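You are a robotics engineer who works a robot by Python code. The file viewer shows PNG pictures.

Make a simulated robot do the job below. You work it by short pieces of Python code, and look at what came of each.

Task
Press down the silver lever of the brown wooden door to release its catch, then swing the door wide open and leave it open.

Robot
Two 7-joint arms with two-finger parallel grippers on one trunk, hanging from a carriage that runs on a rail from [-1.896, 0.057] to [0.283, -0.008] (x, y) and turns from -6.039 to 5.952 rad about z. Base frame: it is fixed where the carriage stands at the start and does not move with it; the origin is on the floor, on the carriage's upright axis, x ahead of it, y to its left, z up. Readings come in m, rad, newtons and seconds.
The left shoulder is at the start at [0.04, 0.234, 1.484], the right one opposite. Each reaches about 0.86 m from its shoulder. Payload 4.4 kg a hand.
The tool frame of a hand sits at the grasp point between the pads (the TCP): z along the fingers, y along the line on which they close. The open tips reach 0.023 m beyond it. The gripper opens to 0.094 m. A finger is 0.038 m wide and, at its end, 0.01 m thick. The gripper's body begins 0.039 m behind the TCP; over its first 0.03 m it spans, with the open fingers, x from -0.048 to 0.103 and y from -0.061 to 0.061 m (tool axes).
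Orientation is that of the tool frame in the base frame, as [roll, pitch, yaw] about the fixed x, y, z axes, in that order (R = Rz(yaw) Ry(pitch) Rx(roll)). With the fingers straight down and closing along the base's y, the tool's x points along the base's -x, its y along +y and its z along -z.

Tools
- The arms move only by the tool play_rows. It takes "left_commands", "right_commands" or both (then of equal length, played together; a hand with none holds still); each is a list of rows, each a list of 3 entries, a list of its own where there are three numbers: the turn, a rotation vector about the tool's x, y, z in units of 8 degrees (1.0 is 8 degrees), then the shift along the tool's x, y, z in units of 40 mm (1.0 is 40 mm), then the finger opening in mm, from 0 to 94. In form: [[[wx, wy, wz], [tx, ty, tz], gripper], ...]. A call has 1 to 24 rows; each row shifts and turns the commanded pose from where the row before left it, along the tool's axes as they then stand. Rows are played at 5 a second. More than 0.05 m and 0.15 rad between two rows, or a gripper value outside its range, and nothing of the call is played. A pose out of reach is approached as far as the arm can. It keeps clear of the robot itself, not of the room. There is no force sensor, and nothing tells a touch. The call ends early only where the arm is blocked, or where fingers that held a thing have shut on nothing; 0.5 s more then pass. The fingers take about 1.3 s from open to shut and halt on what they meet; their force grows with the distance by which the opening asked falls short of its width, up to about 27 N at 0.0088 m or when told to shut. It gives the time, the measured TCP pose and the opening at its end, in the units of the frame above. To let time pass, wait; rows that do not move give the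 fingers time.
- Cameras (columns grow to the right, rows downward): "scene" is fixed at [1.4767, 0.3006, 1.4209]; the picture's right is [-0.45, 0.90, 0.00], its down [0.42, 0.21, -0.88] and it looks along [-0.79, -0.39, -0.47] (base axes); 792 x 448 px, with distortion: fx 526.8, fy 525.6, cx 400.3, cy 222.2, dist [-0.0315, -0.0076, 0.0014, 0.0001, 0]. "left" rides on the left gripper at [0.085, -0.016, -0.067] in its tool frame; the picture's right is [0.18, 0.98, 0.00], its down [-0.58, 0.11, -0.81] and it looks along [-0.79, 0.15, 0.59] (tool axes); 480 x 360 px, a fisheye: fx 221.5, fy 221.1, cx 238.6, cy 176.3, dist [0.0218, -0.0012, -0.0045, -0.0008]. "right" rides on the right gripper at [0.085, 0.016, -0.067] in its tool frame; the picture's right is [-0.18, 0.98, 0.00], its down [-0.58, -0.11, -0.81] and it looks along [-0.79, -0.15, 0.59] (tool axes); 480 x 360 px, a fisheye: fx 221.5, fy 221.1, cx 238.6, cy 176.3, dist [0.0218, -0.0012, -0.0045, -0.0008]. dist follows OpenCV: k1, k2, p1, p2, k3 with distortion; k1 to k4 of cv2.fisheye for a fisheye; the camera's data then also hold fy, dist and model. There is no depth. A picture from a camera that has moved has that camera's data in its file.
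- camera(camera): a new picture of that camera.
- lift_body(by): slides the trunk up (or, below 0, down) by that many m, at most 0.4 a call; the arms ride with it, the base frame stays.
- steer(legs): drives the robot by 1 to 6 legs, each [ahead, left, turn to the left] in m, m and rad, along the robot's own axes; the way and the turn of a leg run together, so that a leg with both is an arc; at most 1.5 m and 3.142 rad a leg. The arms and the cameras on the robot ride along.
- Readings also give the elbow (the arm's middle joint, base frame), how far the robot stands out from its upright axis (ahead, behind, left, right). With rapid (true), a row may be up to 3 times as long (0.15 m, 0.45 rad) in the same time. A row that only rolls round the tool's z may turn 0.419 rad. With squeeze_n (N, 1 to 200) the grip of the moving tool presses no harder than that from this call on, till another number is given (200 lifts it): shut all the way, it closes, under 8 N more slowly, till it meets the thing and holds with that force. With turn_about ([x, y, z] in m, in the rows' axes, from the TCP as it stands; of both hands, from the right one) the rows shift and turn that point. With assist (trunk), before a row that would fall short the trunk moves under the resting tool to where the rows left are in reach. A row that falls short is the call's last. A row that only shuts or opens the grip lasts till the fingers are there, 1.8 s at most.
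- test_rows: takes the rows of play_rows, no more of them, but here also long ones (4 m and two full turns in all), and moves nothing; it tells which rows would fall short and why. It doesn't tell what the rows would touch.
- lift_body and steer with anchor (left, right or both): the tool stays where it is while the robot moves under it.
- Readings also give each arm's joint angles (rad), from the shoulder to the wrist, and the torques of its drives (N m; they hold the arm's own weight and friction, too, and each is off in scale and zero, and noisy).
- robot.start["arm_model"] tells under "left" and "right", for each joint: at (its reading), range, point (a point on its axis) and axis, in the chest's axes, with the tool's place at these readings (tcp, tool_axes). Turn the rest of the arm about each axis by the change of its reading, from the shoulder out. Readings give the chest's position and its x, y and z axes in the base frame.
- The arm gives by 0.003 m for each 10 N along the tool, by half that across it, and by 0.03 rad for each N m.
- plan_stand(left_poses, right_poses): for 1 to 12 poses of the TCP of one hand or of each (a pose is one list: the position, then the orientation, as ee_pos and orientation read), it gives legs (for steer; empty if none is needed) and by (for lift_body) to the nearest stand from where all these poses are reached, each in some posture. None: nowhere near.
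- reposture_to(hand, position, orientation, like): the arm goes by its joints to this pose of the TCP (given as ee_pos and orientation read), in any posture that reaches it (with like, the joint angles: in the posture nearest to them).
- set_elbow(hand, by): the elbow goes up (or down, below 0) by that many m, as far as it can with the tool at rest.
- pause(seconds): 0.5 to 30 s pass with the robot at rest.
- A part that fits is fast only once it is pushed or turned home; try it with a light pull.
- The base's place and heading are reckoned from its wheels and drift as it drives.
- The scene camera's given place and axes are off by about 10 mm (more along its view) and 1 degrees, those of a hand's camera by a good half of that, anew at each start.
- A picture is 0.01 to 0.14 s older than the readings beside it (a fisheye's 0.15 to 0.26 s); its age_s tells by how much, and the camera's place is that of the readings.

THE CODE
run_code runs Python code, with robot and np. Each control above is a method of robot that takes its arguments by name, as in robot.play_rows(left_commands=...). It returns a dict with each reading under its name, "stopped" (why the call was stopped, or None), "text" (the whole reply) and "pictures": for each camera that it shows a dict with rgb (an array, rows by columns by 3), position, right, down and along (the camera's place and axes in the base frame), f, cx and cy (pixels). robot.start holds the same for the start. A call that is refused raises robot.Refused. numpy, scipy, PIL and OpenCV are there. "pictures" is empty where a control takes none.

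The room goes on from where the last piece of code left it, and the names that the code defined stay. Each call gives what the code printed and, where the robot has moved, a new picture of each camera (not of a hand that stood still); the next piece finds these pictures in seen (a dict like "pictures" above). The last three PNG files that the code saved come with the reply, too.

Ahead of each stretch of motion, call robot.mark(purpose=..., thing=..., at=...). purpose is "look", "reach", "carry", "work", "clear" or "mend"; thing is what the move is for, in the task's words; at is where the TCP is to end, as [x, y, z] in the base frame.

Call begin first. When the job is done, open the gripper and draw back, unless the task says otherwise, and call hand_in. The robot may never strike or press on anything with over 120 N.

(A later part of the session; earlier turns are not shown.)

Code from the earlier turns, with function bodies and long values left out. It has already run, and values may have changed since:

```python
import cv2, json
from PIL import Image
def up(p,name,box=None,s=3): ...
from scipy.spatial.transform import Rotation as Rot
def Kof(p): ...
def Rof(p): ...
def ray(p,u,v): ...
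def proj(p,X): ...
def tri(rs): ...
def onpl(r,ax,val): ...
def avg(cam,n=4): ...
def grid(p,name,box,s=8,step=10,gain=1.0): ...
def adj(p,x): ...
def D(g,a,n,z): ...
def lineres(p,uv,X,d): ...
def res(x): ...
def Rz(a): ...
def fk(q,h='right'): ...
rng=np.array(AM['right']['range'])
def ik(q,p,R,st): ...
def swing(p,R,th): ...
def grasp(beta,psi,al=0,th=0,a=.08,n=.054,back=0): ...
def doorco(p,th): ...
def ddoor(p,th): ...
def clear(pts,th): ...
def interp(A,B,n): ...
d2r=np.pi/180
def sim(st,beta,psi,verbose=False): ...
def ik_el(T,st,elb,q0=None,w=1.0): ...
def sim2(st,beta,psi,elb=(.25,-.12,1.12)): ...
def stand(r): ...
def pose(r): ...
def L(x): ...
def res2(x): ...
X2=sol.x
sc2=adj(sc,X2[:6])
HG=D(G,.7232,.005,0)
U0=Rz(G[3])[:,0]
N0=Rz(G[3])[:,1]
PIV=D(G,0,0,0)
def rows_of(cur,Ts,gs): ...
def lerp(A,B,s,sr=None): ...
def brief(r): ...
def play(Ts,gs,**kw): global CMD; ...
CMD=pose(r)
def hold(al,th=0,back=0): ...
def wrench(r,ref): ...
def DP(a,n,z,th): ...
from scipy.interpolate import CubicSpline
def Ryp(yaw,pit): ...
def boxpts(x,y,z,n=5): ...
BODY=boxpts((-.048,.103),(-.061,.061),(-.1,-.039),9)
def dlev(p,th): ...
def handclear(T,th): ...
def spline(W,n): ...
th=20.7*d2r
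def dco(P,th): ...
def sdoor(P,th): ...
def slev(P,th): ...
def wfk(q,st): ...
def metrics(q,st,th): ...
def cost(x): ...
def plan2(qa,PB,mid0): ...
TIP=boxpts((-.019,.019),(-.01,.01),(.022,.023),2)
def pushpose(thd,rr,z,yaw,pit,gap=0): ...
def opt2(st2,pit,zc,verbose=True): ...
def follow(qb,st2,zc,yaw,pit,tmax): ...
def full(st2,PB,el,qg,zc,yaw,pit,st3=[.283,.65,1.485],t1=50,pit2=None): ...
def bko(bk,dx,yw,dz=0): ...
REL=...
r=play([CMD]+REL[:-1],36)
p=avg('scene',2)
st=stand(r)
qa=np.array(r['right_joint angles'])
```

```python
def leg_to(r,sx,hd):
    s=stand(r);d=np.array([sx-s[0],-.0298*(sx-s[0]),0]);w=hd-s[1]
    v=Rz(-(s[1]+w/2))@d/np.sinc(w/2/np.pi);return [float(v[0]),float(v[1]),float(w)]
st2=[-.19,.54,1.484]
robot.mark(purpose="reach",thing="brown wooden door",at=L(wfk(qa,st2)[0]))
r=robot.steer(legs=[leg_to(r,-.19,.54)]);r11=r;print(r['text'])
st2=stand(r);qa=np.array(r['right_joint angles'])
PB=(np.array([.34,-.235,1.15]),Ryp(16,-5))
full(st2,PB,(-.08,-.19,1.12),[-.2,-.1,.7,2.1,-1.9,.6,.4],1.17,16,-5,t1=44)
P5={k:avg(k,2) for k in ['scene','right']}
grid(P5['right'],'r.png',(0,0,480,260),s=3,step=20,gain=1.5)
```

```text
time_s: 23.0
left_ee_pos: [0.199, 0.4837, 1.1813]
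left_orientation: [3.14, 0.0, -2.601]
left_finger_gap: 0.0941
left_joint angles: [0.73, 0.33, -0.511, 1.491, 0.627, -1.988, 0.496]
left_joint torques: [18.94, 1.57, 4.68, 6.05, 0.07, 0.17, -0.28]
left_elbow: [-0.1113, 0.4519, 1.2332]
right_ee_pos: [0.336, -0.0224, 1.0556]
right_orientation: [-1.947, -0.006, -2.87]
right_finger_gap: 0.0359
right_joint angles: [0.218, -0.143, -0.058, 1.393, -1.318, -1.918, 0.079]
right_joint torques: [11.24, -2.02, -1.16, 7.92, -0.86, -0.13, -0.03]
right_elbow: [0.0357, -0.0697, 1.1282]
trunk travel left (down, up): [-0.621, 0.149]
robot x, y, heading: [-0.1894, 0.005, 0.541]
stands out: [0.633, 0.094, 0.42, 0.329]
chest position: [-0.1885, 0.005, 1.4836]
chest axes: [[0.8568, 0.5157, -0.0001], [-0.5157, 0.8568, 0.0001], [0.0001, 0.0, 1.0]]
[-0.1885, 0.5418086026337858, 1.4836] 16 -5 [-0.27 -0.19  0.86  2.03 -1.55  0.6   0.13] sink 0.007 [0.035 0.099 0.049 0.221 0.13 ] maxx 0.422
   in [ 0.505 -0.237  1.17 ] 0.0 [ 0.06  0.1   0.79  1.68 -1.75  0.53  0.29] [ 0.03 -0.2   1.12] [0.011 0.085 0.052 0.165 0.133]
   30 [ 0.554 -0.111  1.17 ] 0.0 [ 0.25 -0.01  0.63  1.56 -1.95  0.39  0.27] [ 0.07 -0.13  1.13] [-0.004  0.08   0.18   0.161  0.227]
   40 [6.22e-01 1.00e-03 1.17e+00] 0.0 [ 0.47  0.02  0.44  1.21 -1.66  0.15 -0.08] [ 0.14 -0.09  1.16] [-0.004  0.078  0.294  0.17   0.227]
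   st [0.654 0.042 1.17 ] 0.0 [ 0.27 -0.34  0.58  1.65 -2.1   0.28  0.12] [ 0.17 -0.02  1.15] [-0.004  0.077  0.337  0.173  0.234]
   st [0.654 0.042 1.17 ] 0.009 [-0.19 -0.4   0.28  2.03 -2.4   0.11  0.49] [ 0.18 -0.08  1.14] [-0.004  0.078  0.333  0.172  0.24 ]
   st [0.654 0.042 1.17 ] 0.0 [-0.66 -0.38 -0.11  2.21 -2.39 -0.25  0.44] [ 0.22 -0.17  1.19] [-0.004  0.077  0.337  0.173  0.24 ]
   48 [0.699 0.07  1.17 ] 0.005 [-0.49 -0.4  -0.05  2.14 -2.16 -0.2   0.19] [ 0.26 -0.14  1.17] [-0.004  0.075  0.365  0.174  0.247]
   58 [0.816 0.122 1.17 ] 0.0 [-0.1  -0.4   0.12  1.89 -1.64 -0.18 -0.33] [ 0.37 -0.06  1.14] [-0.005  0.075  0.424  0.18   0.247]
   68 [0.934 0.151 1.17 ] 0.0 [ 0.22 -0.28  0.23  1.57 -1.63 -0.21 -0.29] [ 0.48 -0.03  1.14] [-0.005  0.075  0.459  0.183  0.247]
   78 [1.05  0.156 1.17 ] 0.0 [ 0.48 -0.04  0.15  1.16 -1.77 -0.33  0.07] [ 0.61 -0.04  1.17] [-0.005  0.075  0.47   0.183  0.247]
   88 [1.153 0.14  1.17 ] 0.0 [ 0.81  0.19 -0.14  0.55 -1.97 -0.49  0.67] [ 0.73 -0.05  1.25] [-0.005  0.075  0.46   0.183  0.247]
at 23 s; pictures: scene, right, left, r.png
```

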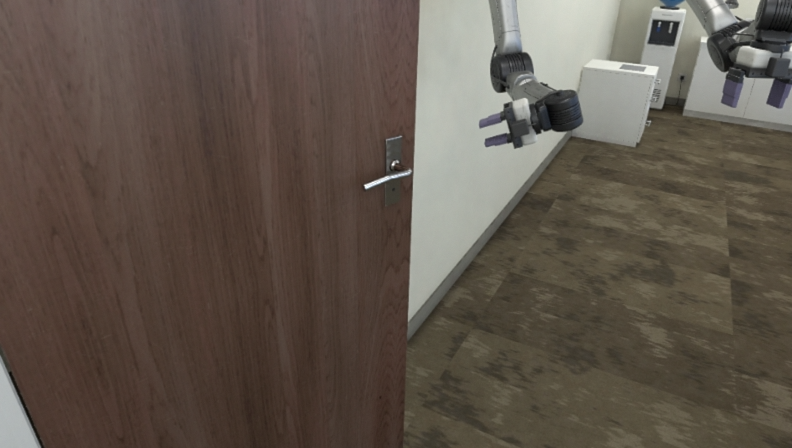

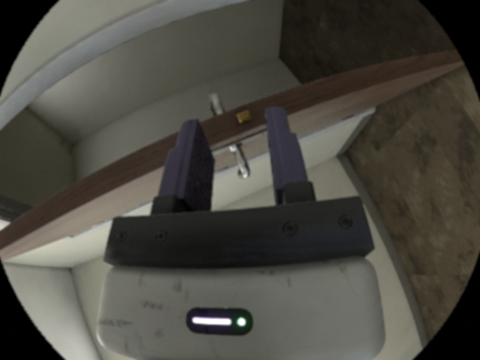

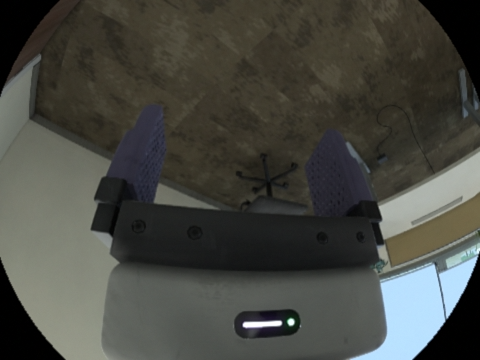

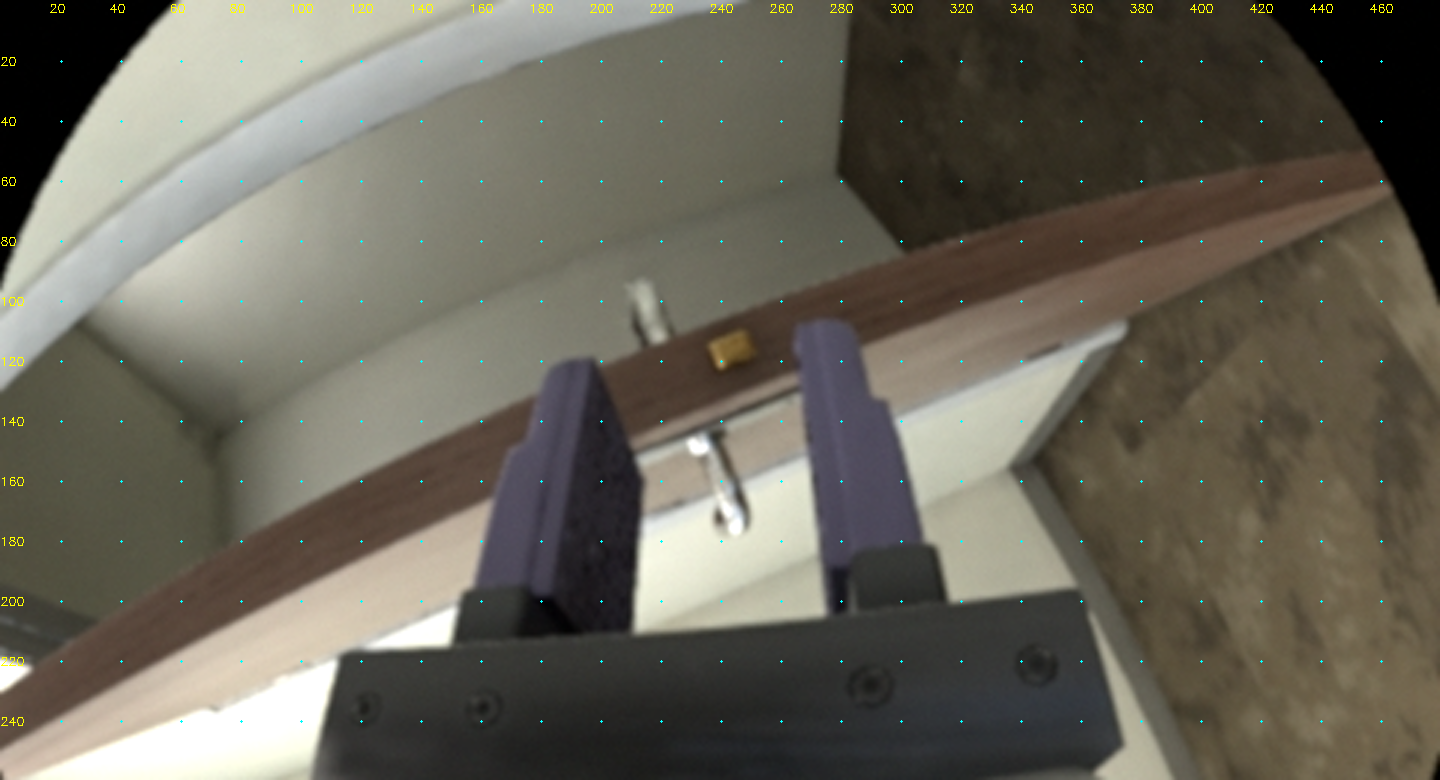

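```python
p=adj(P5['right'],X2[6:12])
for n in [0,-.035,-.04,-.045]: print(n,[proj(p,DP(-.064,n,z,20.7)).round(1) for z in (0,-.15,.2)])
print('outer lever',proj(p,DP(0,-.095,0,20.7)),'inner',proj(p,DP(0,.054,0,20.7)))
qb=ik_el(PB,st2,(-.08,-.19,1.12),np.array([-.2,-.1,.7,2.1,-1.9,.6,.4]))[0]
robot.mark(purpose="reach",thing="brown wooden door",at=L(PB[0]))
r=robot.reposture_to(hand='right',position=L(PB[0]),orientation=L(Rot.from_matrix(PB[1]).as_euler('xyz')),like=L(qb));r12=r
CMD=PB;brief(r)
```

```text
0 [array([235. , 133.4]), array([320.1, 100.9]), array([113.3, 188.2])]
-0.035 [array([225.5, 112.1]), array([310.7,  82.1]), array([105.6, 167. ])]
-0.04 [array([224.1, 109.2]), array([309.3,  79.5]), array([104.6, 164. ])]
-0.045 [array([222.8, 106.2]), array([308. ,  76.9]), array([103.6, 161. ])]
outer lever [211.34323283  94.0416936 ] inner [244.82006479 169.82808262]
stopped None t 27.5
right_ee_pos [0.3404, -0.2349, 1.1481]
right_orientation [-1.484, 0.004, -1.291]
right_finger_gap 0.0359
right_joint angles [-0.281, -0.173, 0.838, 2.028, -1.531, 0.569, 0.126]
right_joint torques [1.55, 1.77, 0.37, 9.61, 0.44, -0.26, 0.01]
right_elbow [-0.1265, -0.1853, 1.1214]
chest position [-0.1889, 0.0051, 1.4836]
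err mm [ 0.4  0.1 -1.9] rot [0.004 0.002 0.001]
at 28 s; pictures: scene, right
```

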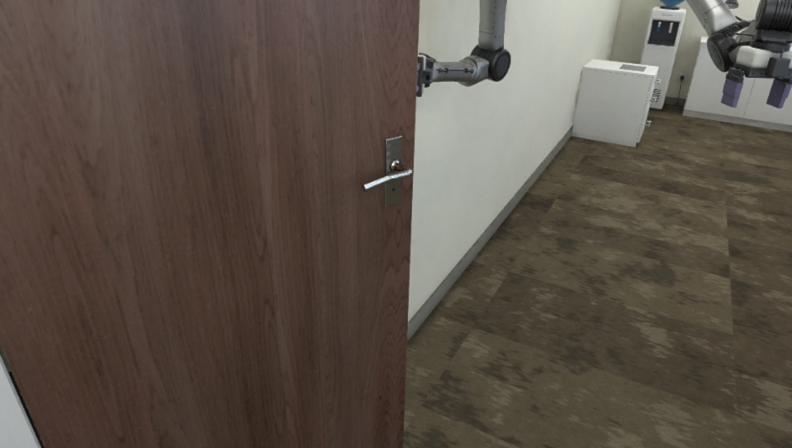

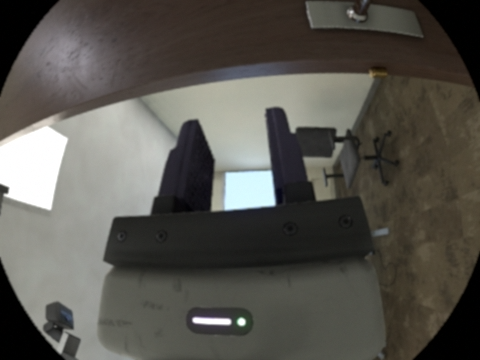

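```python
st2=stand(r);st3=[.283,.68,1.484]
def stage1(yaw2,pit2,z2=1.18):
    C=pushpose(20.7,.74,1.17,16,-5,.012)
    W=[list(CMD[0]),[.42,-.245,1.162],[.485,-.246,1.169],list(C[0])]
    W=np.array(W);d=np.r_[0,np.cumsum(np.linalg.norm(np.diff(W,axis=0),axis=1))];cs=CubicSpline(d,W,bc_type='natural')
    Ts=[(cs(s*d[-1]),CMD[1]) for s in [.1,.28,.5,.7,.85,.94,1]];tt=[20.7]*7
    for t_ in [20.4,21.1,22,23.2,24.7,26.5,28.5,30.6,32.7,34.8,36.9,38.9,40.7,42.3,43.6,44.5,45]:
        f=np.clip((t_-24)/19,0,1);Ts.append(pushpose(t_,.74,1.17+(z2-1.17)*f,16+(yaw2-16)*f,-5+(pit2+5)*f));tt.append(t_)
    return Ts,tt
for yaw2,pit2 in [(8,-5),(8,0),(8,5),(4,0)]:
    Ts,tt=stage1(yaw2,pit2);q=np.array(r['right_joint angles']);mm=[];dq=0
    for T,t_ in zip(Ts,tt):
        q_,e,pts=ik(q,*T,st2);dq=max(dq,np.abs(q_-q).max());q=q_;mm.append(metrics(q,st2,max(t_,20.7)*d2r)[0])
    print(yaw2,pit2,q.round(2),pts[3].round(2),np.min(mm,0).round(3),round(dq,2),robot.test_rows(right_commands=rows_of(CMD,Ts,0))['text'])
    for i,s in enumerate(np.linspace(0,1,16)):
        s_=np.array(st2)+(np.array(st3)-st2)*s;q,e,pts=ik(q,*T,s_)
        if i%5==0 and i: print('   ',round(e,3),q.round(2),pts[3].round(2),metrics(q,s_,45*d2r)[0].round(3))
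print([round(float(sdoor(BODY@T[1].T+T[0],max(t_,20.7)*d2r).min()),3) for T,t_ in zip(Ts,tt)])
```

```text
8 -5 [ 0.64  0.13  0.11  0.9  -1.96 -0.26  0.42] [ 0.2  -0.09  1.2 ] [-0.004  0.079  0.039  0.15   0.12 ] 0.1 every row is in reach
    0.006 [ 0.35 -0.4   0.65  1.62 -2.12  0.17  0.02] [0.18 0.02 1.16] [-0.003  0.088  0.351  0.165  0.235]
    0.056 [-0.11 -0.4   0.36  2.02 -2.86  0.05  0.83] [ 0.21 -0.06  1.13] [-0.001  0.092  0.32   0.164  0.244]
    0.0 [-0.6  -0.37 -0.16  2.21 -2.07 -0.45  0.07] [ 0.24 -0.17  1.18] [-0.004  0.087  0.354  0.166  0.246]
8 0 [ 0.69 -0.05  0.51  0.95 -2.29 -0.02  0.36] [ 0.19 -0.04  1.21] [-0.004  0.079  0.039  0.15   0.12 ] 0.09 every row is in reach
    0.02 [ 0.37 -0.4   0.67  1.66 -2.66  0.23  0.54] [0.19 0.02 1.16] [0.001 0.094 0.341 0.165 0.235]
    0.086 [-0.06 -0.4   0.42  2.07 -2.86  0.18  0.8 ] [ 0.22 -0.06  1.13] [0.002 0.101 0.302 0.166 0.244]
    0.036 [-0.62 -0.4  -0.1   2.25 -1.96 -0.31 -0.08] [ 0.23 -0.16  1.19] [-0.001  0.087  0.34   0.169  0.251]
8 5 [ 0.77 -0.16  0.77  1.   -2.63  0.13  0.45] [0.18 0.   1.23] [-0.004  0.079  0.039  0.15   0.12 ] 0.12 every row is in reach
    0.042 [ 0.42 -0.4   0.72  1.69 -2.86  0.33  0.69] [0.2  0.02 1.17] [0.006 0.102 0.322 0.168 0.235]
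    0.115 [-0.01 -0.4   0.48  2.12 -2.86  0.31  0.77] [ 0.24 -0.05  1.13] [0.004 0.117 0.284 0.17  0.244]
    0.126 [-0.62 -0.4   0.06  2.3  -2.85 -0.    0.69] [ 0.23 -0.16  1.19] [0.001 0.076 0.303 0.181 0.247]
4 0 [ 0.72 -0.09  0.57  0.94 -2.36 -0.09  0.36] [ 0.19 -0.02  1.22] [-0.004  0.079  0.039  0.15   0.12 ] 0.1 every row is in reach
    0.042 [ 0.4  -0.4   0.7   1.64 -2.76  0.16  0.59] [0.19 0.02 1.17] [0.006 0.097 0.33  0.161 0.235]
    0.121 [-0.02 -0.4   0.47  2.07 -2.86  0.13  0.72] [ 0.23 -0.05  1.13] [0.005 0.106 0.287 0.163 0.244]
    0.0 [-0.59 -0.4  -0.18  2.23 -1.87 -0.51 -0.16] [ 0.24 -0.15  1.18] [-0.003  0.092  0.361  0.162  0.253]
[0.168, 0.14, 0.104, 0.072, 0.048, 0.034, 0.024, 0.016, 0.013, 0.014, 0.016, 0.017, 0.018, 0.019, 0.021, 0.022, 0.023, 0.025, 0.026, 0.027, 0.028, 0.029, 0.03, 0.03]
at 28 s; pictures: scene
```

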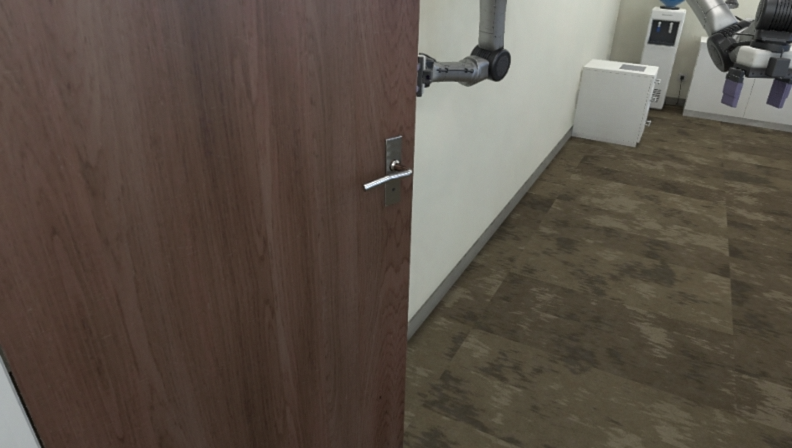

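```python
def ik2(q,p,R,st,q2min=-.16):
    c=np.array([st[0],-0.0298*st[0],st[2]]);B=Rz(st[1]);p=B.T@(p-c);R=B.T@R;q=np.array(q,float);l=rng[:,0].copy();l[1]=q2min
    for it in range(60):
        t,Rt,pts,axs=fk(q);e=np.r_[p-t,.3*Rot.from_matrix(R@Rt.T).as_rotvec()]
        if np.linalg.norm(e)<3e-4:break
        J=np.r_[np.cross(axs,t-pts).T,.3*axs.T];dq=J.T@np.linalg.solve(J@J.T+1e-4*np.eye(6),e)
        act=((q<=l+1e-6)&(dq<0))|((q>=rng[:,1]-1e-6)&(dq>0))
        if act.any(): J[:,act]=0;dq=J.T@np.linalg.solve(J@J.T+1e-4*np.eye(6),e)
        q=np.clip(q+dq*min(1,.2/np.abs(dq).max()),l,rng[:,1])
    return q,np.linalg.norm(e),(B@pts.T).T+c
for yaw2,pit2,yaw3 in [(8,-5,5),(16,-5,12),(24,-5,16),(24,-10,16),(30,-8,18)]:
    Ts,tt=stage1(yaw2,pit2);q=np.array(r['right_joint angles'])
    for T,t_ in zip(Ts,tt): q,e,pts=ik2(q,*T,st2)
    print(yaw2,pit2,q.round(2),pts[3].round(2))
    for i,s in enumerate(np.linspace(0,1,31)):
        s_=np.array(st2)+(np.array(st3)-st2)*s;q,e,pts=ik2(q,*T,s_)
        if i%10==0 and i: print('   st',round(e,3),q.round(2),pts[3].round(2),metrics(q,s_,45*d2r)[0].round(3))
    for t_ in range(46,89,2):
        T=pushpose(t_,np.interp(t_,[45,88],[.74,.6]),1.18,np.interp(t_,[45,88],[yaw2,yaw3]),pit2);q,e,pts=ik2(q,*T,st3)
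        if t_ in (60,74,88): print('   ',t_,round(e,3),q.round(2),pts[3].round(2))
```

```text
8 -5 [ 0.64  0.13  0.11  0.9  -1.96 -0.26  0.42] [ 0.2  -0.09  1.2 ]
   st 0.0 [ 0.2  -0.08  0.21  1.62 -1.16 -0.26 -0.57] [ 0.2  -0.09  1.12] [-0.004  0.087  0.354  0.166  0.235]
   st 0.0 [-0.19 -0.16  0.03  2.02 -1.37 -0.43 -0.43] [ 0.23 -0.14  1.11] [-0.004  0.087  0.354  0.166  0.244]
   st 0.0 [-0.55 -0.16 -0.29  2.21 -1.84 -0.67 -0.09] [ 0.29 -0.22  1.15] [-0.004  0.087  0.354  0.166  0.194]
    60 0.0 [-0.03 -0.15 -0.11  1.84 -1.52 -0.64 -0.31] [ 0.44 -0.11  1.11]
    74 0.0 [ 0.38 -0.02 -0.    1.35 -1.51 -0.58 -0.14] [ 0.59 -0.06  1.15]
    88 0.0 [ 0.86  0.18 -0.2   0.49 -1.8  -0.6   0.54] [ 0.73 -0.02  1.27]
16 -5 [ 0.71 -0.06  0.64  0.92 -1.34  0.25 -0.66] [ 0.19 -0.04  1.22]
   st 0.0 [ 0.16  0.2  -0.04  1.64 -1.04 -0.38 -0.37] [ 0.25 -0.18  1.13] [-0.004  0.086  0.343  0.173  0.227]
   st 0.0 [-0.2   0.06 -0.09  2.04 -1.21 -0.49 -0.4 ] [ 0.27 -0.21  1.11] [-0.004  0.086  0.344  0.172  0.199]
   st 0.0 [-0.57 -0.07 -0.29  2.24 -1.74 -0.58 -0.11] [ 0.3  -0.25  1.15] [-0.004  0.086  0.344  0.172  0.166]
    60 0.0 [-0.05 -0.13 -0.07  1.88 -1.38 -0.48 -0.4 ] [ 0.44 -0.12  1.11]
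    74 0.0 [ 0.35 -0.01  0.04  1.38 -1.43 -0.42 -0.21] [ 0.58 -0.06  1.14]
    88 0.0 [ 0.8   0.22 -0.2   0.61 -1.82 -0.47  0.57] [ 0.73 -0.05  1.25]
24 -5 [ 0.69  0.02  0.54  0.9  -1.48  0.33 -0.41] [ 0.2  -0.06  1.21]
   st 0.0 [ 0.23 -0.16  0.43  1.64 -2.21  0.3   0.44] [ 0.2  -0.07  1.13] [-0.004  0.086  0.336  0.178  0.235]
   st 0.012 [-0.21 -0.16  0.18  2.04 -2.86  0.15  1.18] [ 0.23 -0.15  1.11] [-0.003  0.083  0.33   0.181  0.244]
   st 0.048 [-0.64 -0.16 -0.03  2.24 -2.86 -0.14  1.12] [ 0.27 -0.24  1.17] [0.004 0.073 0.312 0.191 0.17 ]
    60 0.054 [-0.07 -0.16  0.14  1.86 -2.86  0.04  1.13] [ 0.43 -0.12  1.11]
    74 0.021 [ 0.38 -0.16  0.34  1.37 -2.86 -0.01  1.02] [ 0.56 -0.02  1.15]
    88 0.0 [ 0.79  0.07  0.35  0.65 -2.82 -0.26  1.06] [ 0.71 -0.02  1.24]
24 -10 [ 0.73 -0.02  0.69  0.84 -1.33  0.47 -0.68] [ 0.2  -0.05  1.22]
   st 0.0 [ 0.23 -0.16  0.44  1.6  -1.76  0.27 -0.01] [ 0.2  -0.07  1.13] [-0.006  0.082  0.334  0.177  0.235]
   st 0.003 [-0.21 -0.16  0.16  2.01 -2.86  0.03  1.17] [ 0.23 -0.15  1.11] [-0.006  0.082  0.333  0.178  0.244]
   st 0.037 [-0.63 -0.16 -0.05  2.2  -2.86 -0.25  1.1 ] [ 0.27 -0.24  1.17] [0.001 0.073 0.315 0.187 0.173]
    60 0.044 [-0.07 -0.16  0.12  1.82 -2.86 -0.08  1.11] [ 0.43 -0.12  1.11]
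    74 0.009 [ 0.37 -0.16  0.32  1.35 -2.86 -0.12  1.02] [ 0.56 -0.02  1.15]
    88 0.0 [ 0.81  0.11  0.25  0.55 -2.83 -0.42  1.16] [ 0.72 -0.02  1.25]
30 -8 [ 0.71  0.04  0.59  0.83 -1.42  0.5  -0.48] [ 0.21 -0.07  1.22]
   st 0.0 [ 0.23 -0.11  0.43  1.6  -1.87  0.37  0.17] [ 0.21 -0.09  1.13] [-0.005  0.083  0.331  0.181  0.235]
   st 0.0 [-0.2  -0.16  0.2   2.03 -2.21  0.17  0.55] [ 0.23 -0.15  1.11] [-0.005  0.083  0.331  0.181  0.244]
   st 0.017 [-0.63 -0.16 -0.06  2.24 -2.86 -0.13  1.11] [ 0.27 -0.24  1.17] [-0.002  0.079  0.323  0.185  0.174]
    60 0.029 [-0.07 -0.16  0.12  1.86 -2.86  0.02  1.13] [ 0.43 -0.12  1.11]
    74 0.002 [ 0.36 -0.16  0.32  1.39 -2.86 -0.02  1.03] [ 0.55 -0.03  1.15]
    88 0.0 [ 0.79  0.12  0.23  0.61 -2.82 -0.34  1.17] [ 0.71 -0.03  1.24]
at 28 s; pictures: none, as the robot has not moved
```

```python
Ts,tt=stage1(7,-5)
print(robot.test_rows(right_commands=rows_of(CMD,Ts,0))['text'])
robot.mark(purpose="work",thing="brown wooden door",at=L(Ts[-1][0]))
r=play(Ts,0);r13=r
def overlay(ths,name='s.png'):
    p=avg('scene',2);im=cv2.resize(p['rgb'],None,fx=2,fy=2,interpolation=cv2.INTER_CUBIC)
    for t_ in ths:
        for z in np.linspace(-.5,.35,18):
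            u=((proj(sc2,DP(-.064,0,z,t_))+.5)*2).astype(int)
            if abs(u).max()<5000: cv2.circle(im,tuple(int(a) for a in u),2,(0,255,255),-1)
        u=((proj(sc2,DP(-.064,0,.25,t_))+.5)*2).astype(int);cv2.putText(im,str(t_),tuple(int(a) for a in u),0,.5,(255,255,0),1)
    Image.fromarray(im).save(name)
overlay([43,45,47,50])
```

```text
every row is in reach
stopped None t 32.8
right_ee_pos [0.6672, 0.0495, 1.1792]
right_orientation [-1.481, -0.002, -1.446]
right_finger_gap 0.0
right_joint angles [0.646, 0.133, 0.093, 0.883, -1.957, -0.286, 0.426]
right_joint torques [19.16, 3.08, 0.19, 9.63, -0.43, -0.72, 0.01]
right_elbow [0.206, -0.0912, 1.2066]
chest position [-0.189, 0.005, 1.4838]
err mm [ 1.4  1.2 -0.8] rot [-0.002 -0.003  0.003]
at 33 s; pictures: scene, right, s.png
```

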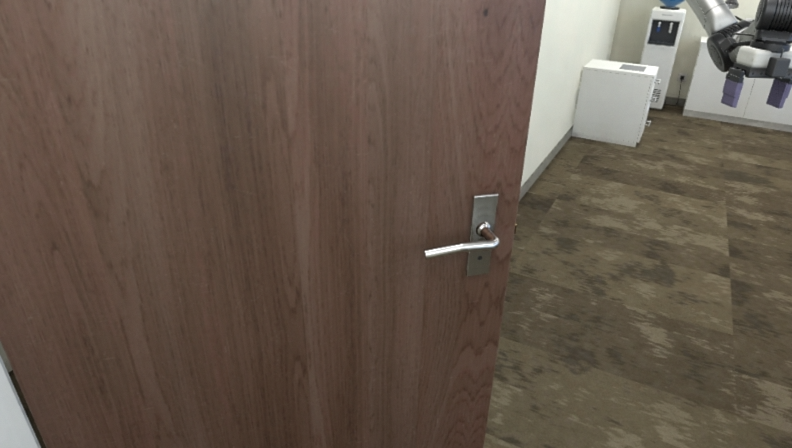

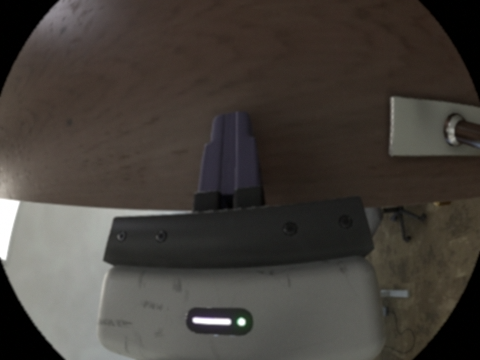

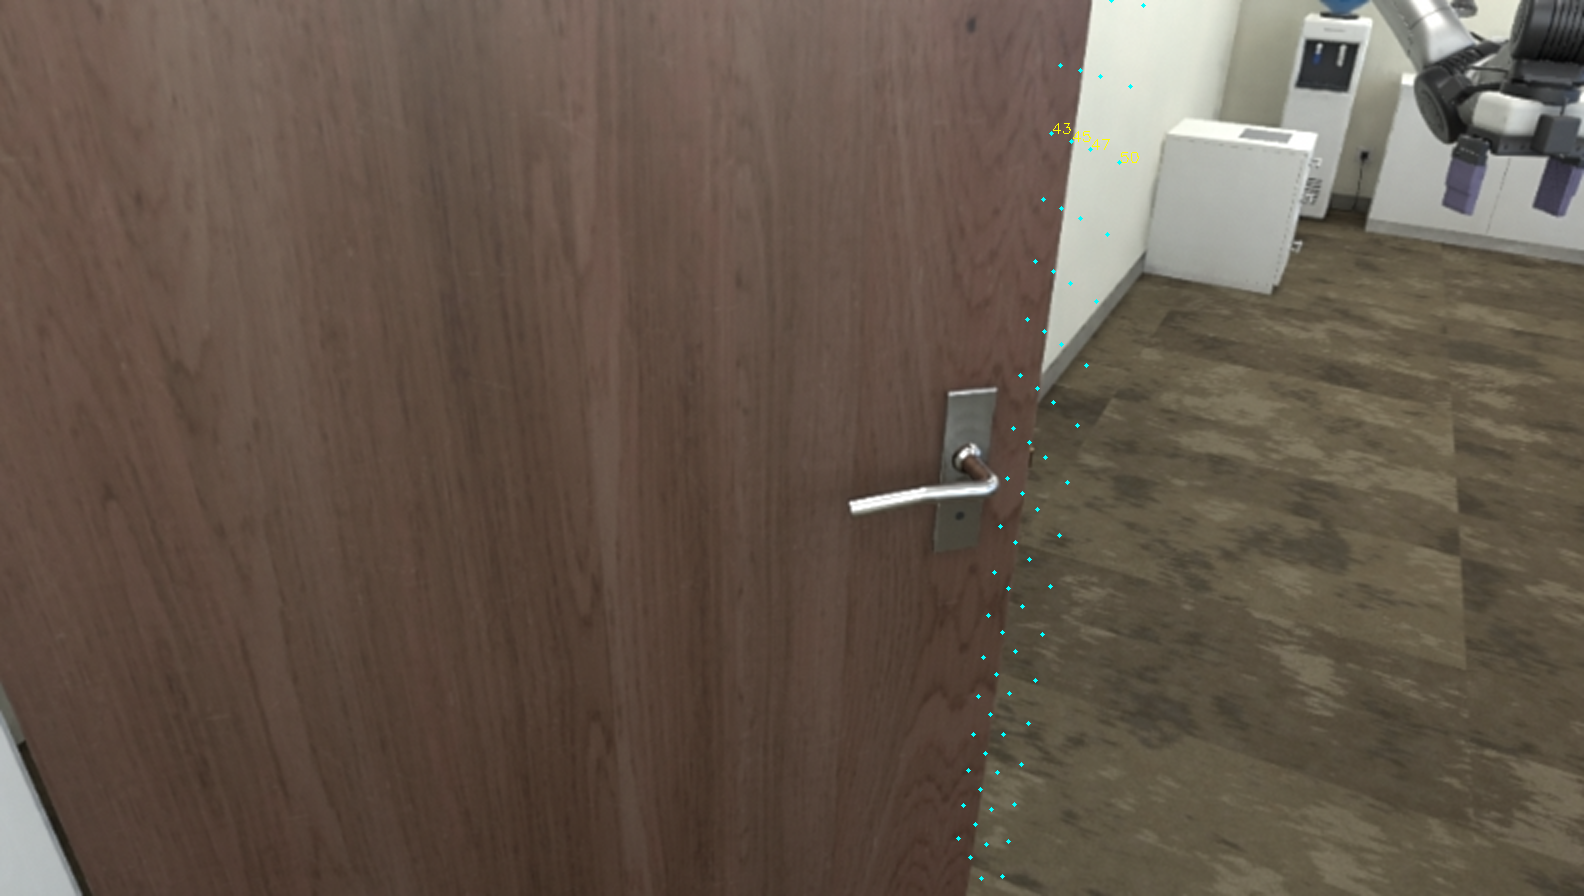

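```python
robot.mark(purpose="work",thing="brown wooden door",at=L(CMD[0]))
r=robot.steer(legs=[leg_to(r,.278,.70)],anchor='right');r14=r;print(r['text']);brief(r)
st3=stand(r)
```

```text
time_s: 35.3
left_ee_pos: [0.2703, 0.4936, 1.1804]
left_orientation: [-3.141, -0.001, -2.57]
left_finger_gap: 0.0941
left_joint angles: [0.73, 0.33, -0.511, 1.491, 0.627, -1.988, 0.496]
left_joint torques: [18.82, 1.6, 4.57, 6.3, 0.06, 0.21, -0.24]
left_elbow: [-0.0352, 0.4509, 1.2344]
right_ee_pos: [0.6666, 0.0505, 1.1813]
right_orientation: [-1.483, 0.0, -1.445]
right_finger_gap: 0.0
right_joint angles: [0.468, -0.222, 0.562, 1.356, -1.997, 0.037, 0.009]
right_joint torques: [16.04, 0.52, -2.92, 8.45, 0.02, -0.15, -0.09]
right_elbow: [0.1818, -0.0138, 1.1692]
trunk travel left (down, up): [-0.622, 0.148]
robot x, y, heading: [-0.1067, 0.0048, 0.575]
stands out: [0.701, 0.094, 0.42, 0.449]
chest position: [-0.1021, 0.0029, 1.4845]
chest axes: [[0.8407, 0.5414, 0.0], [-0.5414, 0.8407, 0.0002], [0.0001, -0.0002, 1.0]]
cut short: leg 1
stopped None t 35.3
right_ee_pos [0.6666, 0.0505, 1.1813]
right_orientation [-1.483, 0.0, -1.445]
right_finger_gap 0.0
right_joint angles [0.468, -0.222, 0.562, 1.356, -1.997, 0.037, 0.009]
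right_joint torques [16.04, 0.52, -2.92, 8.45, 0.02, -0.15, -0.09]
right_elbow [0.1818, -0.0138, 1.1692]
chest position [-0.1021, 0.0029, 1.4845]
err mm [0.8 2.2 1.3] rot [ 0.    -0.001  0.004]
at 35 s; pictures: scene, left
```

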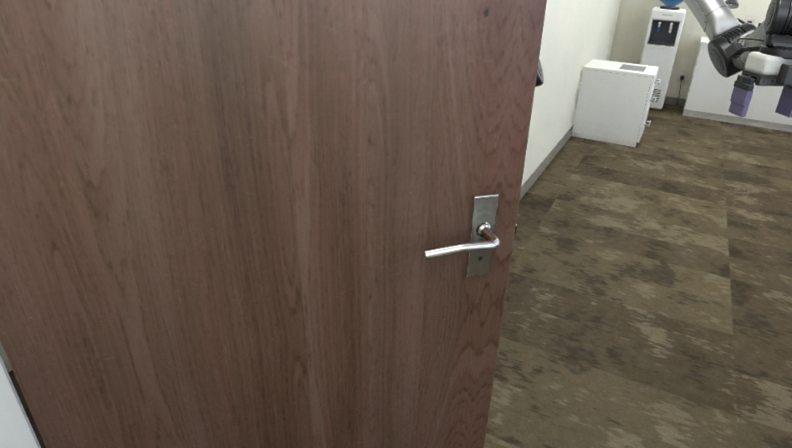

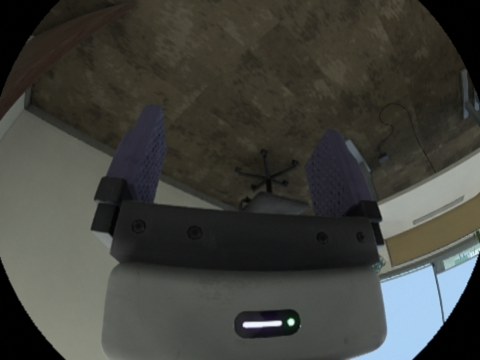

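```python
st2=stand(r)
def pushR(thd,rr,z,R,gap=0):
    M=Rz(-thd*d2r);n=M@N0;u=-M@U0;ext=(TIP@R.T@n).max()
    p=HG+u*rr+n*(-.047-ext-gap);p[2]=z;return p,R
def stage2(yaw,pit,roll,t2=53,r2=.70):
    Ts=[];tt=[]
    for f in [.04,.13,.27,.43,.59,.74,.87,.96,1]:
        t_=45+(t2-45)*f;R=Ryp(7+(yaw-7)*f,-5+(pit+5)*f)@Rz(roll*d2r*f)
        Ts.append(pushR(t_,.74+(r2-.74)*f,1.18,R));tt.append(t_)
    return Ts,tt
out=[]
for yaw in [-5,7,20,35]:
  for pit in [-25,-5,15,30]:
    for roll in [-40,0,40]:
      Ts,tt=stage2(yaw,pit,roll);q=np.array(r['right_joint angles']);q2m=9;em=0
      for T in Ts: q,e,pts=ik(q,*T,st2);q2m=min(q2m,q[1]);em=max(em,e)
      qs=q.copy()
      for hd in [.7,.9]:
        q=qs.copy();Q=[];wl=9;e2=em
        for s in np.linspace(0,1,25):
            s_=np.array(st2)+(np.array([.278,hd,1.484])-st2)*s;q,e,pts=ik(q,*T,s_);Q.append(q);e2=max(e2,e);wl=min(wl,(pts[3]-PIV)@N0)
        Q=np.array(Q)
        if e2<.002 and Q[:,1].min()>-.15: print(yaw,pit,roll,hd,'q2 push',round(q2m,2),'q2 min',Q[:,1].min().round(2),'|q6|',np.abs(Q[:,5]).min().round(2),'wall',round(wl,2),'body',sdoor(BODY@T[1].T+T[0],53*d2r).min().round(3),qs.round(2),q.round(2))
```

```text
20 -5 40 0.7 q2 push -0.21 q2 min -0.01 |q6| 0.08 wall 0.21 body 0.041 [ 0.73  0.33 -0.35  0.77 -1.87 -0.31  1.48] [-0.28 -0.01 -0.15  2.1  -1.34 -0.5   0.34]
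20 -5 40 0.9 q2 push -0.21 q2 min 0.01 |q6| 0.1 wall 0.2 body 0.041 [ 0.73  0.33 -0.35  0.77 -1.87 -0.31  1.48] [-0.41  0.01 -0.    2.2  -1.39 -0.56  0.44]
at 35 s; pictures: none, as the robot has not moved
```

```python
def rows_long(cur,Ts,gv=0):
    rows=[]
    for T in Ts:
        rows.append([L(Rot.from_matrix(cur[1].T@T[1]).as_rotvec()/(8*d2r)),L(cur[1].T@(T[0]-cur[0])/.04),gv]);cur=T
    return rows
def rel(T,s_,s0):
    c=lambda s:np.array([s[0],-.0298*s[0],s[2]]);M=Rz(s0[1]-s_[1]);return c(s0)+M@(T[0]-c(s_)),M@T[1]
def stage2(yaw,pit,t2=52,r2=.72):
    Ts=[];tt=[]
    for f in [.04,.14,.3,.48,.66,.82,.94,1]:
        t_=45+(t2-45)*f;R=Ryp(7+(yaw-7)*min(1,1.3*f),-5+(pit+5)*f**2)
        Ts.append(pushR(t_,.74+(r2-.74)*f,1.18,R));tt.append(t_)
    return Ts,tt
st3=np.array([.278,.75,1.484])
print('now',robot.test_rows(right_commands=rows_long(CMD,[rel(CMD,st2+(st3-st2)*s,st2) for s in np.linspace(0,1,16)[1:]]))['text'])
for yaw,pit in [(7,-5),(-5,-5),(-12,-5),(-12,10),(-18,0),(-12,20)]:
    Ts,tt=stage2(yaw,pit);T=Ts[-1];q=np.array(r['right_joint angles']);Q=[]
    for P in Ts: q,e,pts=ik2(q,*P,st2,-.225);Q.append(np.r_[q,e])
    qs=q
    for s in np.linspace(0,1,25): q,e,pts=ik2(q,*T,st2+(st3-st2)*s,-.2);Q.append(np.r_[q,e])
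    print(yaw,pit,qs.round(2),q.round(2),np.max(Q,0)[7].round(3),pts[3].round(2),sdoor(BODY@T[1].T+T[0],52*d2r).min().round(3),robot.test_rows(right_commands=rows_long(CMD,Ts+[rel(T,st2+(st3-st2)*s,st2) for s in np.linspace(0,1,17)[1:]]))['text'])
```

```text
now right hand would fall short: row 1, 2, 3, 4, 5, 6, 7, 8, 9, 10, 11, 12, 13, 14, 15 (row 1: the arm would meet the robot's body; short by 0.015 m and 0.0 rad; another posture of the arm reaches the last pose; with assist the robot looks for a place from which the rows are in reach)
7 -5 [ 0.66  0.06  0.14  0.87 -1.99 -0.33  0.38] [-0.31 -0.2  -0.13  2.09 -1.66 -0.65 -0.24] 0.0 [ 0.35 -0.15  1.13] 0.033 every row is in reach
-5 -5 [ 0.74 -0.02  0.24  0.75 -2.08 -0.54  0.34] [-0.25 -0.2  -0.19  2.02 -1.75 -0.92 -0.22] 0.0 [ 0.37 -0.13  1.12] 0.021 right hand would fall short: row 15 (row 15: the arm would meet the robot's body; short by 0.023 m and 0.017 rad; another posture of the arm reaches the last pose; with assist the robot looks for a place from which the rows are in reach)
-12 -5 [ 0.8  -0.03  0.27  0.63 -2.12 -0.69  0.35] [-0.2  -0.2  -0.22  1.97 -1.78 -1.07 -0.22] 0.0 [ 0.38 -0.12  1.12] 0.014 right hand would fall short: row 14 (row 14: the arm would meet the robot's body; short by 0.007 m and 0.0 rad; another posture of the arm reaches the last pose; with assist the robot looks for a place from which the rows are in reach)
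-12 10 [ 0.85 -0.2   0.7   0.82 -1.97 -0.46 -0.18] [-0.17 -0.2  -0.24  2.07 -1.46 -1.19 -0.49] 0.0 [ 0.39 -0.11  1.12] 0.01 right hand would fall short: row 13 (row 13: the arm would meet the robot's body; short by 0.023 m and 0.017 rad; another posture of the arm reaches the last pose; with assist the robot looks for a place from which the rows are in reach)
-18 0 [ 0.87 -0.07  0.38  0.56 -2.1  -0.76  0.26] [-0.14 -0.2  -0.24  1.96 -1.7  -1.23 -0.3 ] 0.0 [ 0.39 -0.11  1.12] 0.01 every row is in reach
-12 20 [ 0.89 -0.22  0.74  0.87 -1.55 -0.52 -0.62] [-0.14 -0.2  -0.24  2.13 -1.27 -1.31 -0.63] 0.0 [ 0.4  -0.11  1.12] 0.003 right hand would fall short: row 11 (row 11: the arm would meet the robot's body; short by 0.009 m and 0.0 rad; another posture of the arm reaches the last pose; with assist the robot looks for a place from which the rows are in reach)
at 35 s; pictures: scene
```

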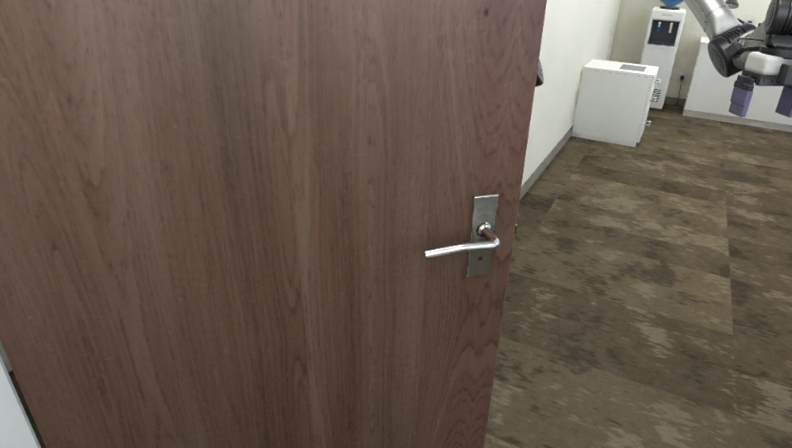

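```python
for yaw in [7,0]:
  Ts,tt=stage2(yaw,-5);T=Ts[-1];q=np.array(r['right_joint angles'])
  for P in Ts: q,e,pts=ik2(q,*P,st2,-.225)
  qs=q;e0=pts[3];print('yaw',yaw,qs.round(2),e0.round(3))
  ax=pts[5]-pts[1];ax/=np.linalg.norm(ax);sh=pts[1]
  for sw in [0,15,30,45,60]:
    el=sh+Rot.from_rotvec(-ax*sw*d2r).apply(e0-sh);q1_,_,p1=ik_el(T,st2,el,qs)
    for hd in [.7,.9]:
        q=q1_.copy();Q=[];wl=9
        for s in np.linspace(0,1,30):
            s_=np.array(st2)+(np.array([.278,hd,1.484])-st2)*s;q,e,pts=ik(q,*T,s_);Q.append(q);wl=min(wl,(pts[3]-PIV)@N0)
        Q=np.array(Q);print('  ',sw,hd,'dz',round(p1[3][2]-e0[2],3),q1_.round(2),'q2min',Q[:,1].min().round(2),'q6',np.abs(Q[:,5]).min().round(2),'wall',round(wl,2),pts[3].round(2))
for yaw in [7,0]:
  for roll in [-45,-25,25,45]:
    Ts,tt=stage2(yaw,-5);Ts=[(T[0],T[1]@Rz(roll*d2r*(i+1)/8)) for i,T in enumerate(Ts)];q=np.array(r['right_joint angles'])
    for P in Ts: q,e,pts=ik2(q,*P,st2,-.225)
    print(yaw,roll,q.round(2),pts[3].round(3))
```

```text
yaw 7 [ 0.66  0.06  0.14  0.87 -1.99 -0.33  0.38] [ 0.287 -0.058  1.209]
   0 0.7 dz 0.0 [ 0.66  0.06  0.14  0.87 -1.99 -0.33  0.38] q2min -0.4 q6 0.0 wall 0.31 [ 0.31 -0.1   1.15]
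   0 0.9 dz 0.0 [ 0.66  0.06  0.14  0.87 -1.99 -0.33  0.38] q2min -0.4 q6 0.0 wall 0.3 [ 0.31 -0.11  1.15]
   15 0.7 dz 0.002 [ 0.66  0.16 -0.1   0.87 -1.68 -0.44  0.3 ] q2min -0.2 q6 0.41 wall 0.26 [ 0.35 -0.15  1.12]
   15 0.9 dz 0.002 [ 0.66  0.16 -0.1   0.87 -1.68 -0.44  0.3 ] q2min -0.2 q6 0.41 wall 0.25 [ 0.36 -0.16  1.13]
   30 0.7 dz 0.012 [ 0.68  0.26 -0.35  0.87 -1.45 -0.56  0.3 ] q2min 0.12 q6 0.56 wall 0.2 [ 0.45 -0.22  1.11]
   30 0.9 dz 0.012 [ 0.68  0.26 -0.35  0.87 -1.45 -0.56  0.3 ] q2min 0.16 q6 0.56 wall 0.19 [ 0.47 -0.23  1.12]
   45 0.7 dz 0.027 [ 0.73  0.36 -0.61  0.87 -1.25 -0.67  0.34] q2min 0.36 q6 0.67 wall 0.18 [ 0.54 -0.24  1.13]
   45 0.9 dz 0.027 [ 0.73  0.36 -0.61  0.87 -1.25 -0.67  0.34] q2min 0.36 q6 0.67 wall 0.17 [ 0.58 -0.25  1.14]
   60 0.7 dz 0.048 [ 0.81  0.43 -0.88  0.87 -1.07 -0.78  0.41] q2min 0.43 q6 0.78 wall 0.17 [ 0.63 -0.25  1.16]
   60 0.9 dz 0.048 [ 0.81  0.43 -0.88  0.87 -1.07 -0.78  0.41] q2min 0.43 q6 0.78 wall 0.17 [ 0.68 -0.24  1.18]
yaw 0 [ 0.7   0.01  0.21  0.81 -2.04 -0.44  0.34] [ 0.286 -0.037  1.218]
   0 0.7 dz 0.0 [ 0.7   0.01  0.21  0.81 -2.04 -0.44  0.34] q2min -0.4 q6 0.21 wall 0.32 [ 0.31 -0.09  1.14]
   0 0.9 dz 0.0 [ 0.7   0.01  0.21  0.81 -2.04 -0.44  0.34] q2min -0.4 q6 0.17 wall 0.31 [ 0.32 -0.1   1.15]
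   15 0.7 dz -0.0 [ 0.69  0.1  -0.04  0.81 -1.74 -0.55  0.27] q2min -0.29 q6 0.51 wall 0.29 [ 0.34 -0.12  1.13]
   15 0.9 dz -0.0 [ 0.69  0.1  -0.04  0.81 -1.74 -0.55  0.27] q2min -0.29 q6 0.51 wall 0.29 [ 0.34 -0.13  1.14]
   30 0.7 dz 0.006 [ 0.71  0.2  -0.28  0.81 -1.5  -0.66  0.26] q2min 0.01 q6 0.66 wall 0.23 [ 0.42 -0.18  1.11]
   30 0.9 dz 0.006 [ 0.71  0.2  -0.28  0.81 -1.5  -0.66  0.26] q2min 0.05 q6 0.66 wall 0.22 [ 0.44 -0.2   1.12]
   45 0.7 dz 0.018 [ 0.75  0.29 -0.54  0.81 -1.28 -0.77  0.29] q2min 0.26 q6 0.77 wall 0.2 [ 0.51 -0.22  1.12]
   45 0.9 dz 0.018 [ 0.75  0.29 -0.54  0.81 -1.28 -0.77  0.29] q2min 0.29 q6 0.77 wall 0.2 [ 0.55 -0.23  1.13]
   60 0.7 dz 0.036 [ 0.81  0.36 -0.8   0.81 -1.08 -0.87  0.35] q2min 0.36 q6 0.87 wall 0.19 [ 0.6  -0.23  1.14]
   60 0.9 dz 0.036 [ 0.81  0.36 -0.8   0.81 -1.08 -0.87  0.35] q2min 0.36 q6 0.87 wall 0.19 [ 0.65 -0.22  1.16]
7 -45 [ 0.68 -0.01  0.3   0.87 -2.29 -0.26 -0.26] [ 0.279 -0.039  1.211]
7 -25 [ 0.67  0.02  0.23  0.87 -2.14 -0.29  0.01] [ 0.282 -0.047  1.21 ]
7 25 [ 0.66  0.09  0.07  0.87 -1.89 -0.36  0.78] [ 0.291 -0.066  1.209]
7 45 [ 0.66  0.11  0.02  0.87 -1.83 -0.38  1.11] [ 0.293 -0.071  1.209]
0 -45 [ 0.72 -0.06  0.38  0.82 -2.33 -0.38 -0.32] [ 0.279 -0.018  1.222]
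0 -25 [ 0.71 -0.03  0.3   0.82 -2.19 -0.41 -0.04] [ 0.282 -0.027  1.22 ]
0 25 [ 0.7   0.04  0.13  0.81 -1.94 -0.47  0.75] [ 0.29  -0.045  1.217]
0 45 [ 0.69  0.06  0.08  0.81 -1.88 -0.5   1.08] [ 0.292 -0.05   1.217]
at 35 s; pictures: none, as the robot has not moved
```

```python
Ts,tt=stage2(7,-5)
robot.mark(purpose="work",thing="brown wooden door",at=L(Ts[-1][0]))
r=play(Ts,0);r15=r
def predict(r,hd):
    s0=np.array(stand(r));q=np.array(r['right_joint angles']);Q=[];wl=9;dd=9
    for s in np.linspace(0,1,30):
        s_=s0+(np.array([.278,hd,1.484])-s0)*s;q,e,pts=ik(q,*CMD,s_);Q.append(q);m=metrics(q,s_,52*d2r)[0];wl=min(wl,m[4]);dd=min(dd,m[3])
    Q=np.array(Q);print(hd,'q2min',Q[:,1].min().round(2),'q6',np.abs(Q[:,5]).min().round(2),'wall',round(wl,2),'door',round(dd,2),pts[3].round(2));return q
predict(r,.75)
```

```text
stopped None t 38.0
right_ee_pos [0.7409, 0.0986, 1.1807]
right_orientation [-1.483, 0.0, -1.445]
right_finger_gap 0.0
right_joint angles [0.663, 0.063, 0.129, 0.873, -1.974, -0.326, 0.365]
right_joint torques [19.29, 1.85, -0.71, 9.5, -0.35, -0.57, 0.02]
right_elbow [0.2872, -0.0555, 1.2083]
chest position [-0.1019, 0.0028, 1.4845]
err mm [-0.7  1.4  0.7] rot [ 0.    -0.001  0.004]
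0.75 q2min -0.4 q6 0.0 wall 0.23 door 0.16 [ 0.31 -0.1   1.15]
at 38 s; pictures: scene, right
```

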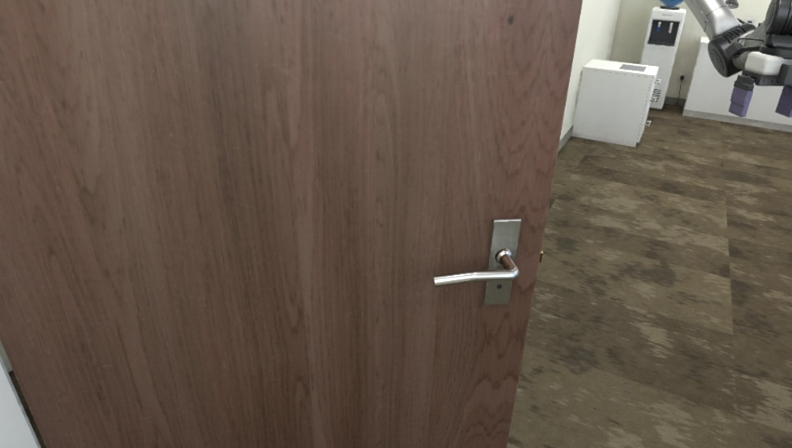

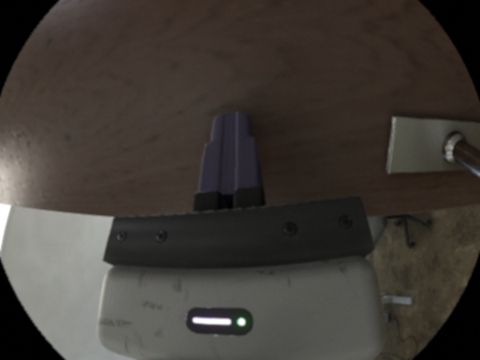

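```python
st2=stand(r);qs=np.array(r['right_joint angles']);t,R,pts=wfk(qs,st2)
ax=pts[5]-pts[1];ax/=np.linalg.norm(ax)
el=pts[1]+Rot.from_rotvec(-ax*36*d2r).apply(pts[3]-pts[1]);qe,_,p1=ik_el(CMD,st2,el,qs);print(qe.round(2))
n=Rz(-52*d2r)@N0
for s in np.linspace(0,1,7):
    d=wfk(qs+(qe-qs)*s,st2)[0]-t;print((d*1000).round(1),round(d@n*1000,1))
fake=dict(r);fake['right_joint angles']=qe
for hd in [.75,.9,1.05]:
    q=predict(fake,hd)
    for rr in [.72,.66,.6]:
        qq=q.copy()
        for t_ in range(53,90,2): qq,e,pts=ik(qq,*pushpose(t_,np.interp(t_,[52,89],[.72,rr]),1.18,np.interp(t_,[52,89],[7,12]),-3),[.278,hd,1.484])
        print('   ',rr,round(e,3),qq.round(2))
```

```text
[ 0.7   0.31 -0.46  0.87 -1.36 -0.61  0.31]
[0. 0. 0.] 0.0
[1.7 2.9 8.9] 3.1
[ 2.5  5.  14.1] 4.9
[ 2.5  5.8 15.5] 5.5
[ 2.1  5.1 13.2] 4.7
[1.2 2.5 7.6] 2.4
[ 0.1 -2.5 -1.1] -1.4
0.75 q2min 0.25 q6 0.61 wall 0.19 door 0.17 [ 0.49 -0.23  1.12]
    0.72 0.046 [ 1.    0.2  -0.44  0.35 -1.61 -0.58  0.57]
    0.66 0.011 [ 1.07  0.2  -0.63  0.1  -1.7  -0.6   0.91]
    0.6 0.0 [ 0.79  0.38 -0.43  0.66 -1.42 -0.54  0.46]
0.9 q2min 0.3 q6 0.61 wall 0.18 door 0.17 [ 0.52 -0.24  1.13]
    0.72 0.012 [ 1.05  0.29 -0.52  0.12 -1.67 -0.63  0.83]
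    0.66 0.0 [ 0.75  0.45 -0.35  0.68 -1.37 -0.59  0.4 ]
    0.6 0.0 [ 0.58  0.54 -0.24  0.92 -1.24 -0.56  0.26]
1.05 q2min 0.31 q6 0.61 wall 0.18 door 0.17 [ 0.54 -0.25  1.14]
    0.72 0.0 [ 0.74  0.51 -0.29  0.65 -1.35 -0.64  0.4 ]
    0.66 0.0 [ 0.53  0.6  -0.17  0.92 -1.2  -0.62  0.25]
    0.6 0.0 [ 0.35  0.68 -0.08  1.09 -1.1  -0.62  0.21]
at 38 s; pictures: none, as the robot has not moved
```

```python
PE=(CMD[0]-.008*n,CMD[1])
robot.mark(purpose="mend",thing="brown wooden door",at=L(PE[0]))
r=robot.reposture_to(hand='right',position=L(PE[0]),orientation=L(Rot.from_matrix(PE[1]).as_euler('xyz')),like=L(qe));CMD=PE;brief(r)
predict(r,1.05)
if r['right_joint angles'][1]>.24 and not r['stopped']:
    robot.mark(purpose="work",thing="brown wooden door",at=L(CMD[0]))
    r=robot.steer(legs=[leg_to(r,.276,1.05)],anchor='right');r16=r;print(r['text']);brief(r)
```

```text
stopped None t 39.6
right_ee_pos [0.736, 0.0925, 1.1796]
right_orientation [-1.484, 0.004, -1.449]
right_finger_gap 0.0
right_joint angles [0.672, 0.316, -0.445, 0.925, -1.333, -0.614, 0.278]
right_joint torques [18.91, 3.35, 3.0, 8.09, -0.59, -0.29, -0.13]
right_elbow [0.3209, -0.1269, 1.2207]
chest position [-0.1019, 0.0028, 1.4842]
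err mm [ 0.9  0.  -0.4] rot [ 0.004  0.001 -0.   ]
1.05 q2min 0.32 q6 0.61 wall 0.17 door 0.18 [ 0.54 -0.25  1.15]
time_s: 47.9
left_ee_pos: [0.3834, 0.5975, 1.1817]
left_orientation: [3.141, 0.0, -2.094]
left_finger_gap: 0.0941
left_joint angles: [0.73, 0.33, -0.511, 1.489, 0.627, -1.986, 0.496]
left_joint torques: [18.82, 1.21, 4.89, 6.24, 0.04, 0.2, -0.18]
left_elbow: [0.1314, 0.4242, 1.2354]
right_ee_pos: [0.7349, 0.0907, 1.18]
right_orientation: [-1.487, 0.001, -1.45]
right_finger_gap: 0.0
right_joint angles: [-0.431, 0.323, -0.272, 2.234, -1.452, -1.328, -0.138]
right_joint torques: [0.92, 2.11, 1.4, 8.7, -1.01, 0.25, 0.05]
right_elbow: [0.5332, -0.251, 1.1474]
trunk travel left (down, up): [-0.622, 0.148]
robot x, y, heading: [0.2755, -0.0109, 1.052]
stands out: [0.632, 0.155, 0.42, 0.415]
chest position: [0.2762, -0.0087, 1.485]
chest axes: [[0.5007, 0.8656, -0.0002], [-0.8656, 0.5007, -0.0001], [0.0, 0.0002, 1.0]]
stopped None t 47.9
right_ee_pos [0.7349, 0.0907, 1.18]
right_orientation [-1.487, 0.001, -1.45]
right_finger_gap 0.0
right_joint angles [-0.431, 0.323, -0.272, 2.234, -1.452, -1.328, -0.138]
right_joint torques [0.92, 2.11, 1.4, 8.7, -1.01, 0.25, 0.05]
right_elbow [0.5332, -0.251, 1.1474]
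chest position [0.2762, -0.0087, 1.485]
err mm [-0.2 -1.8  0. ] rot [ 0.001  0.004 -0.001]
at 48 s; pictures: scene, right, left
```

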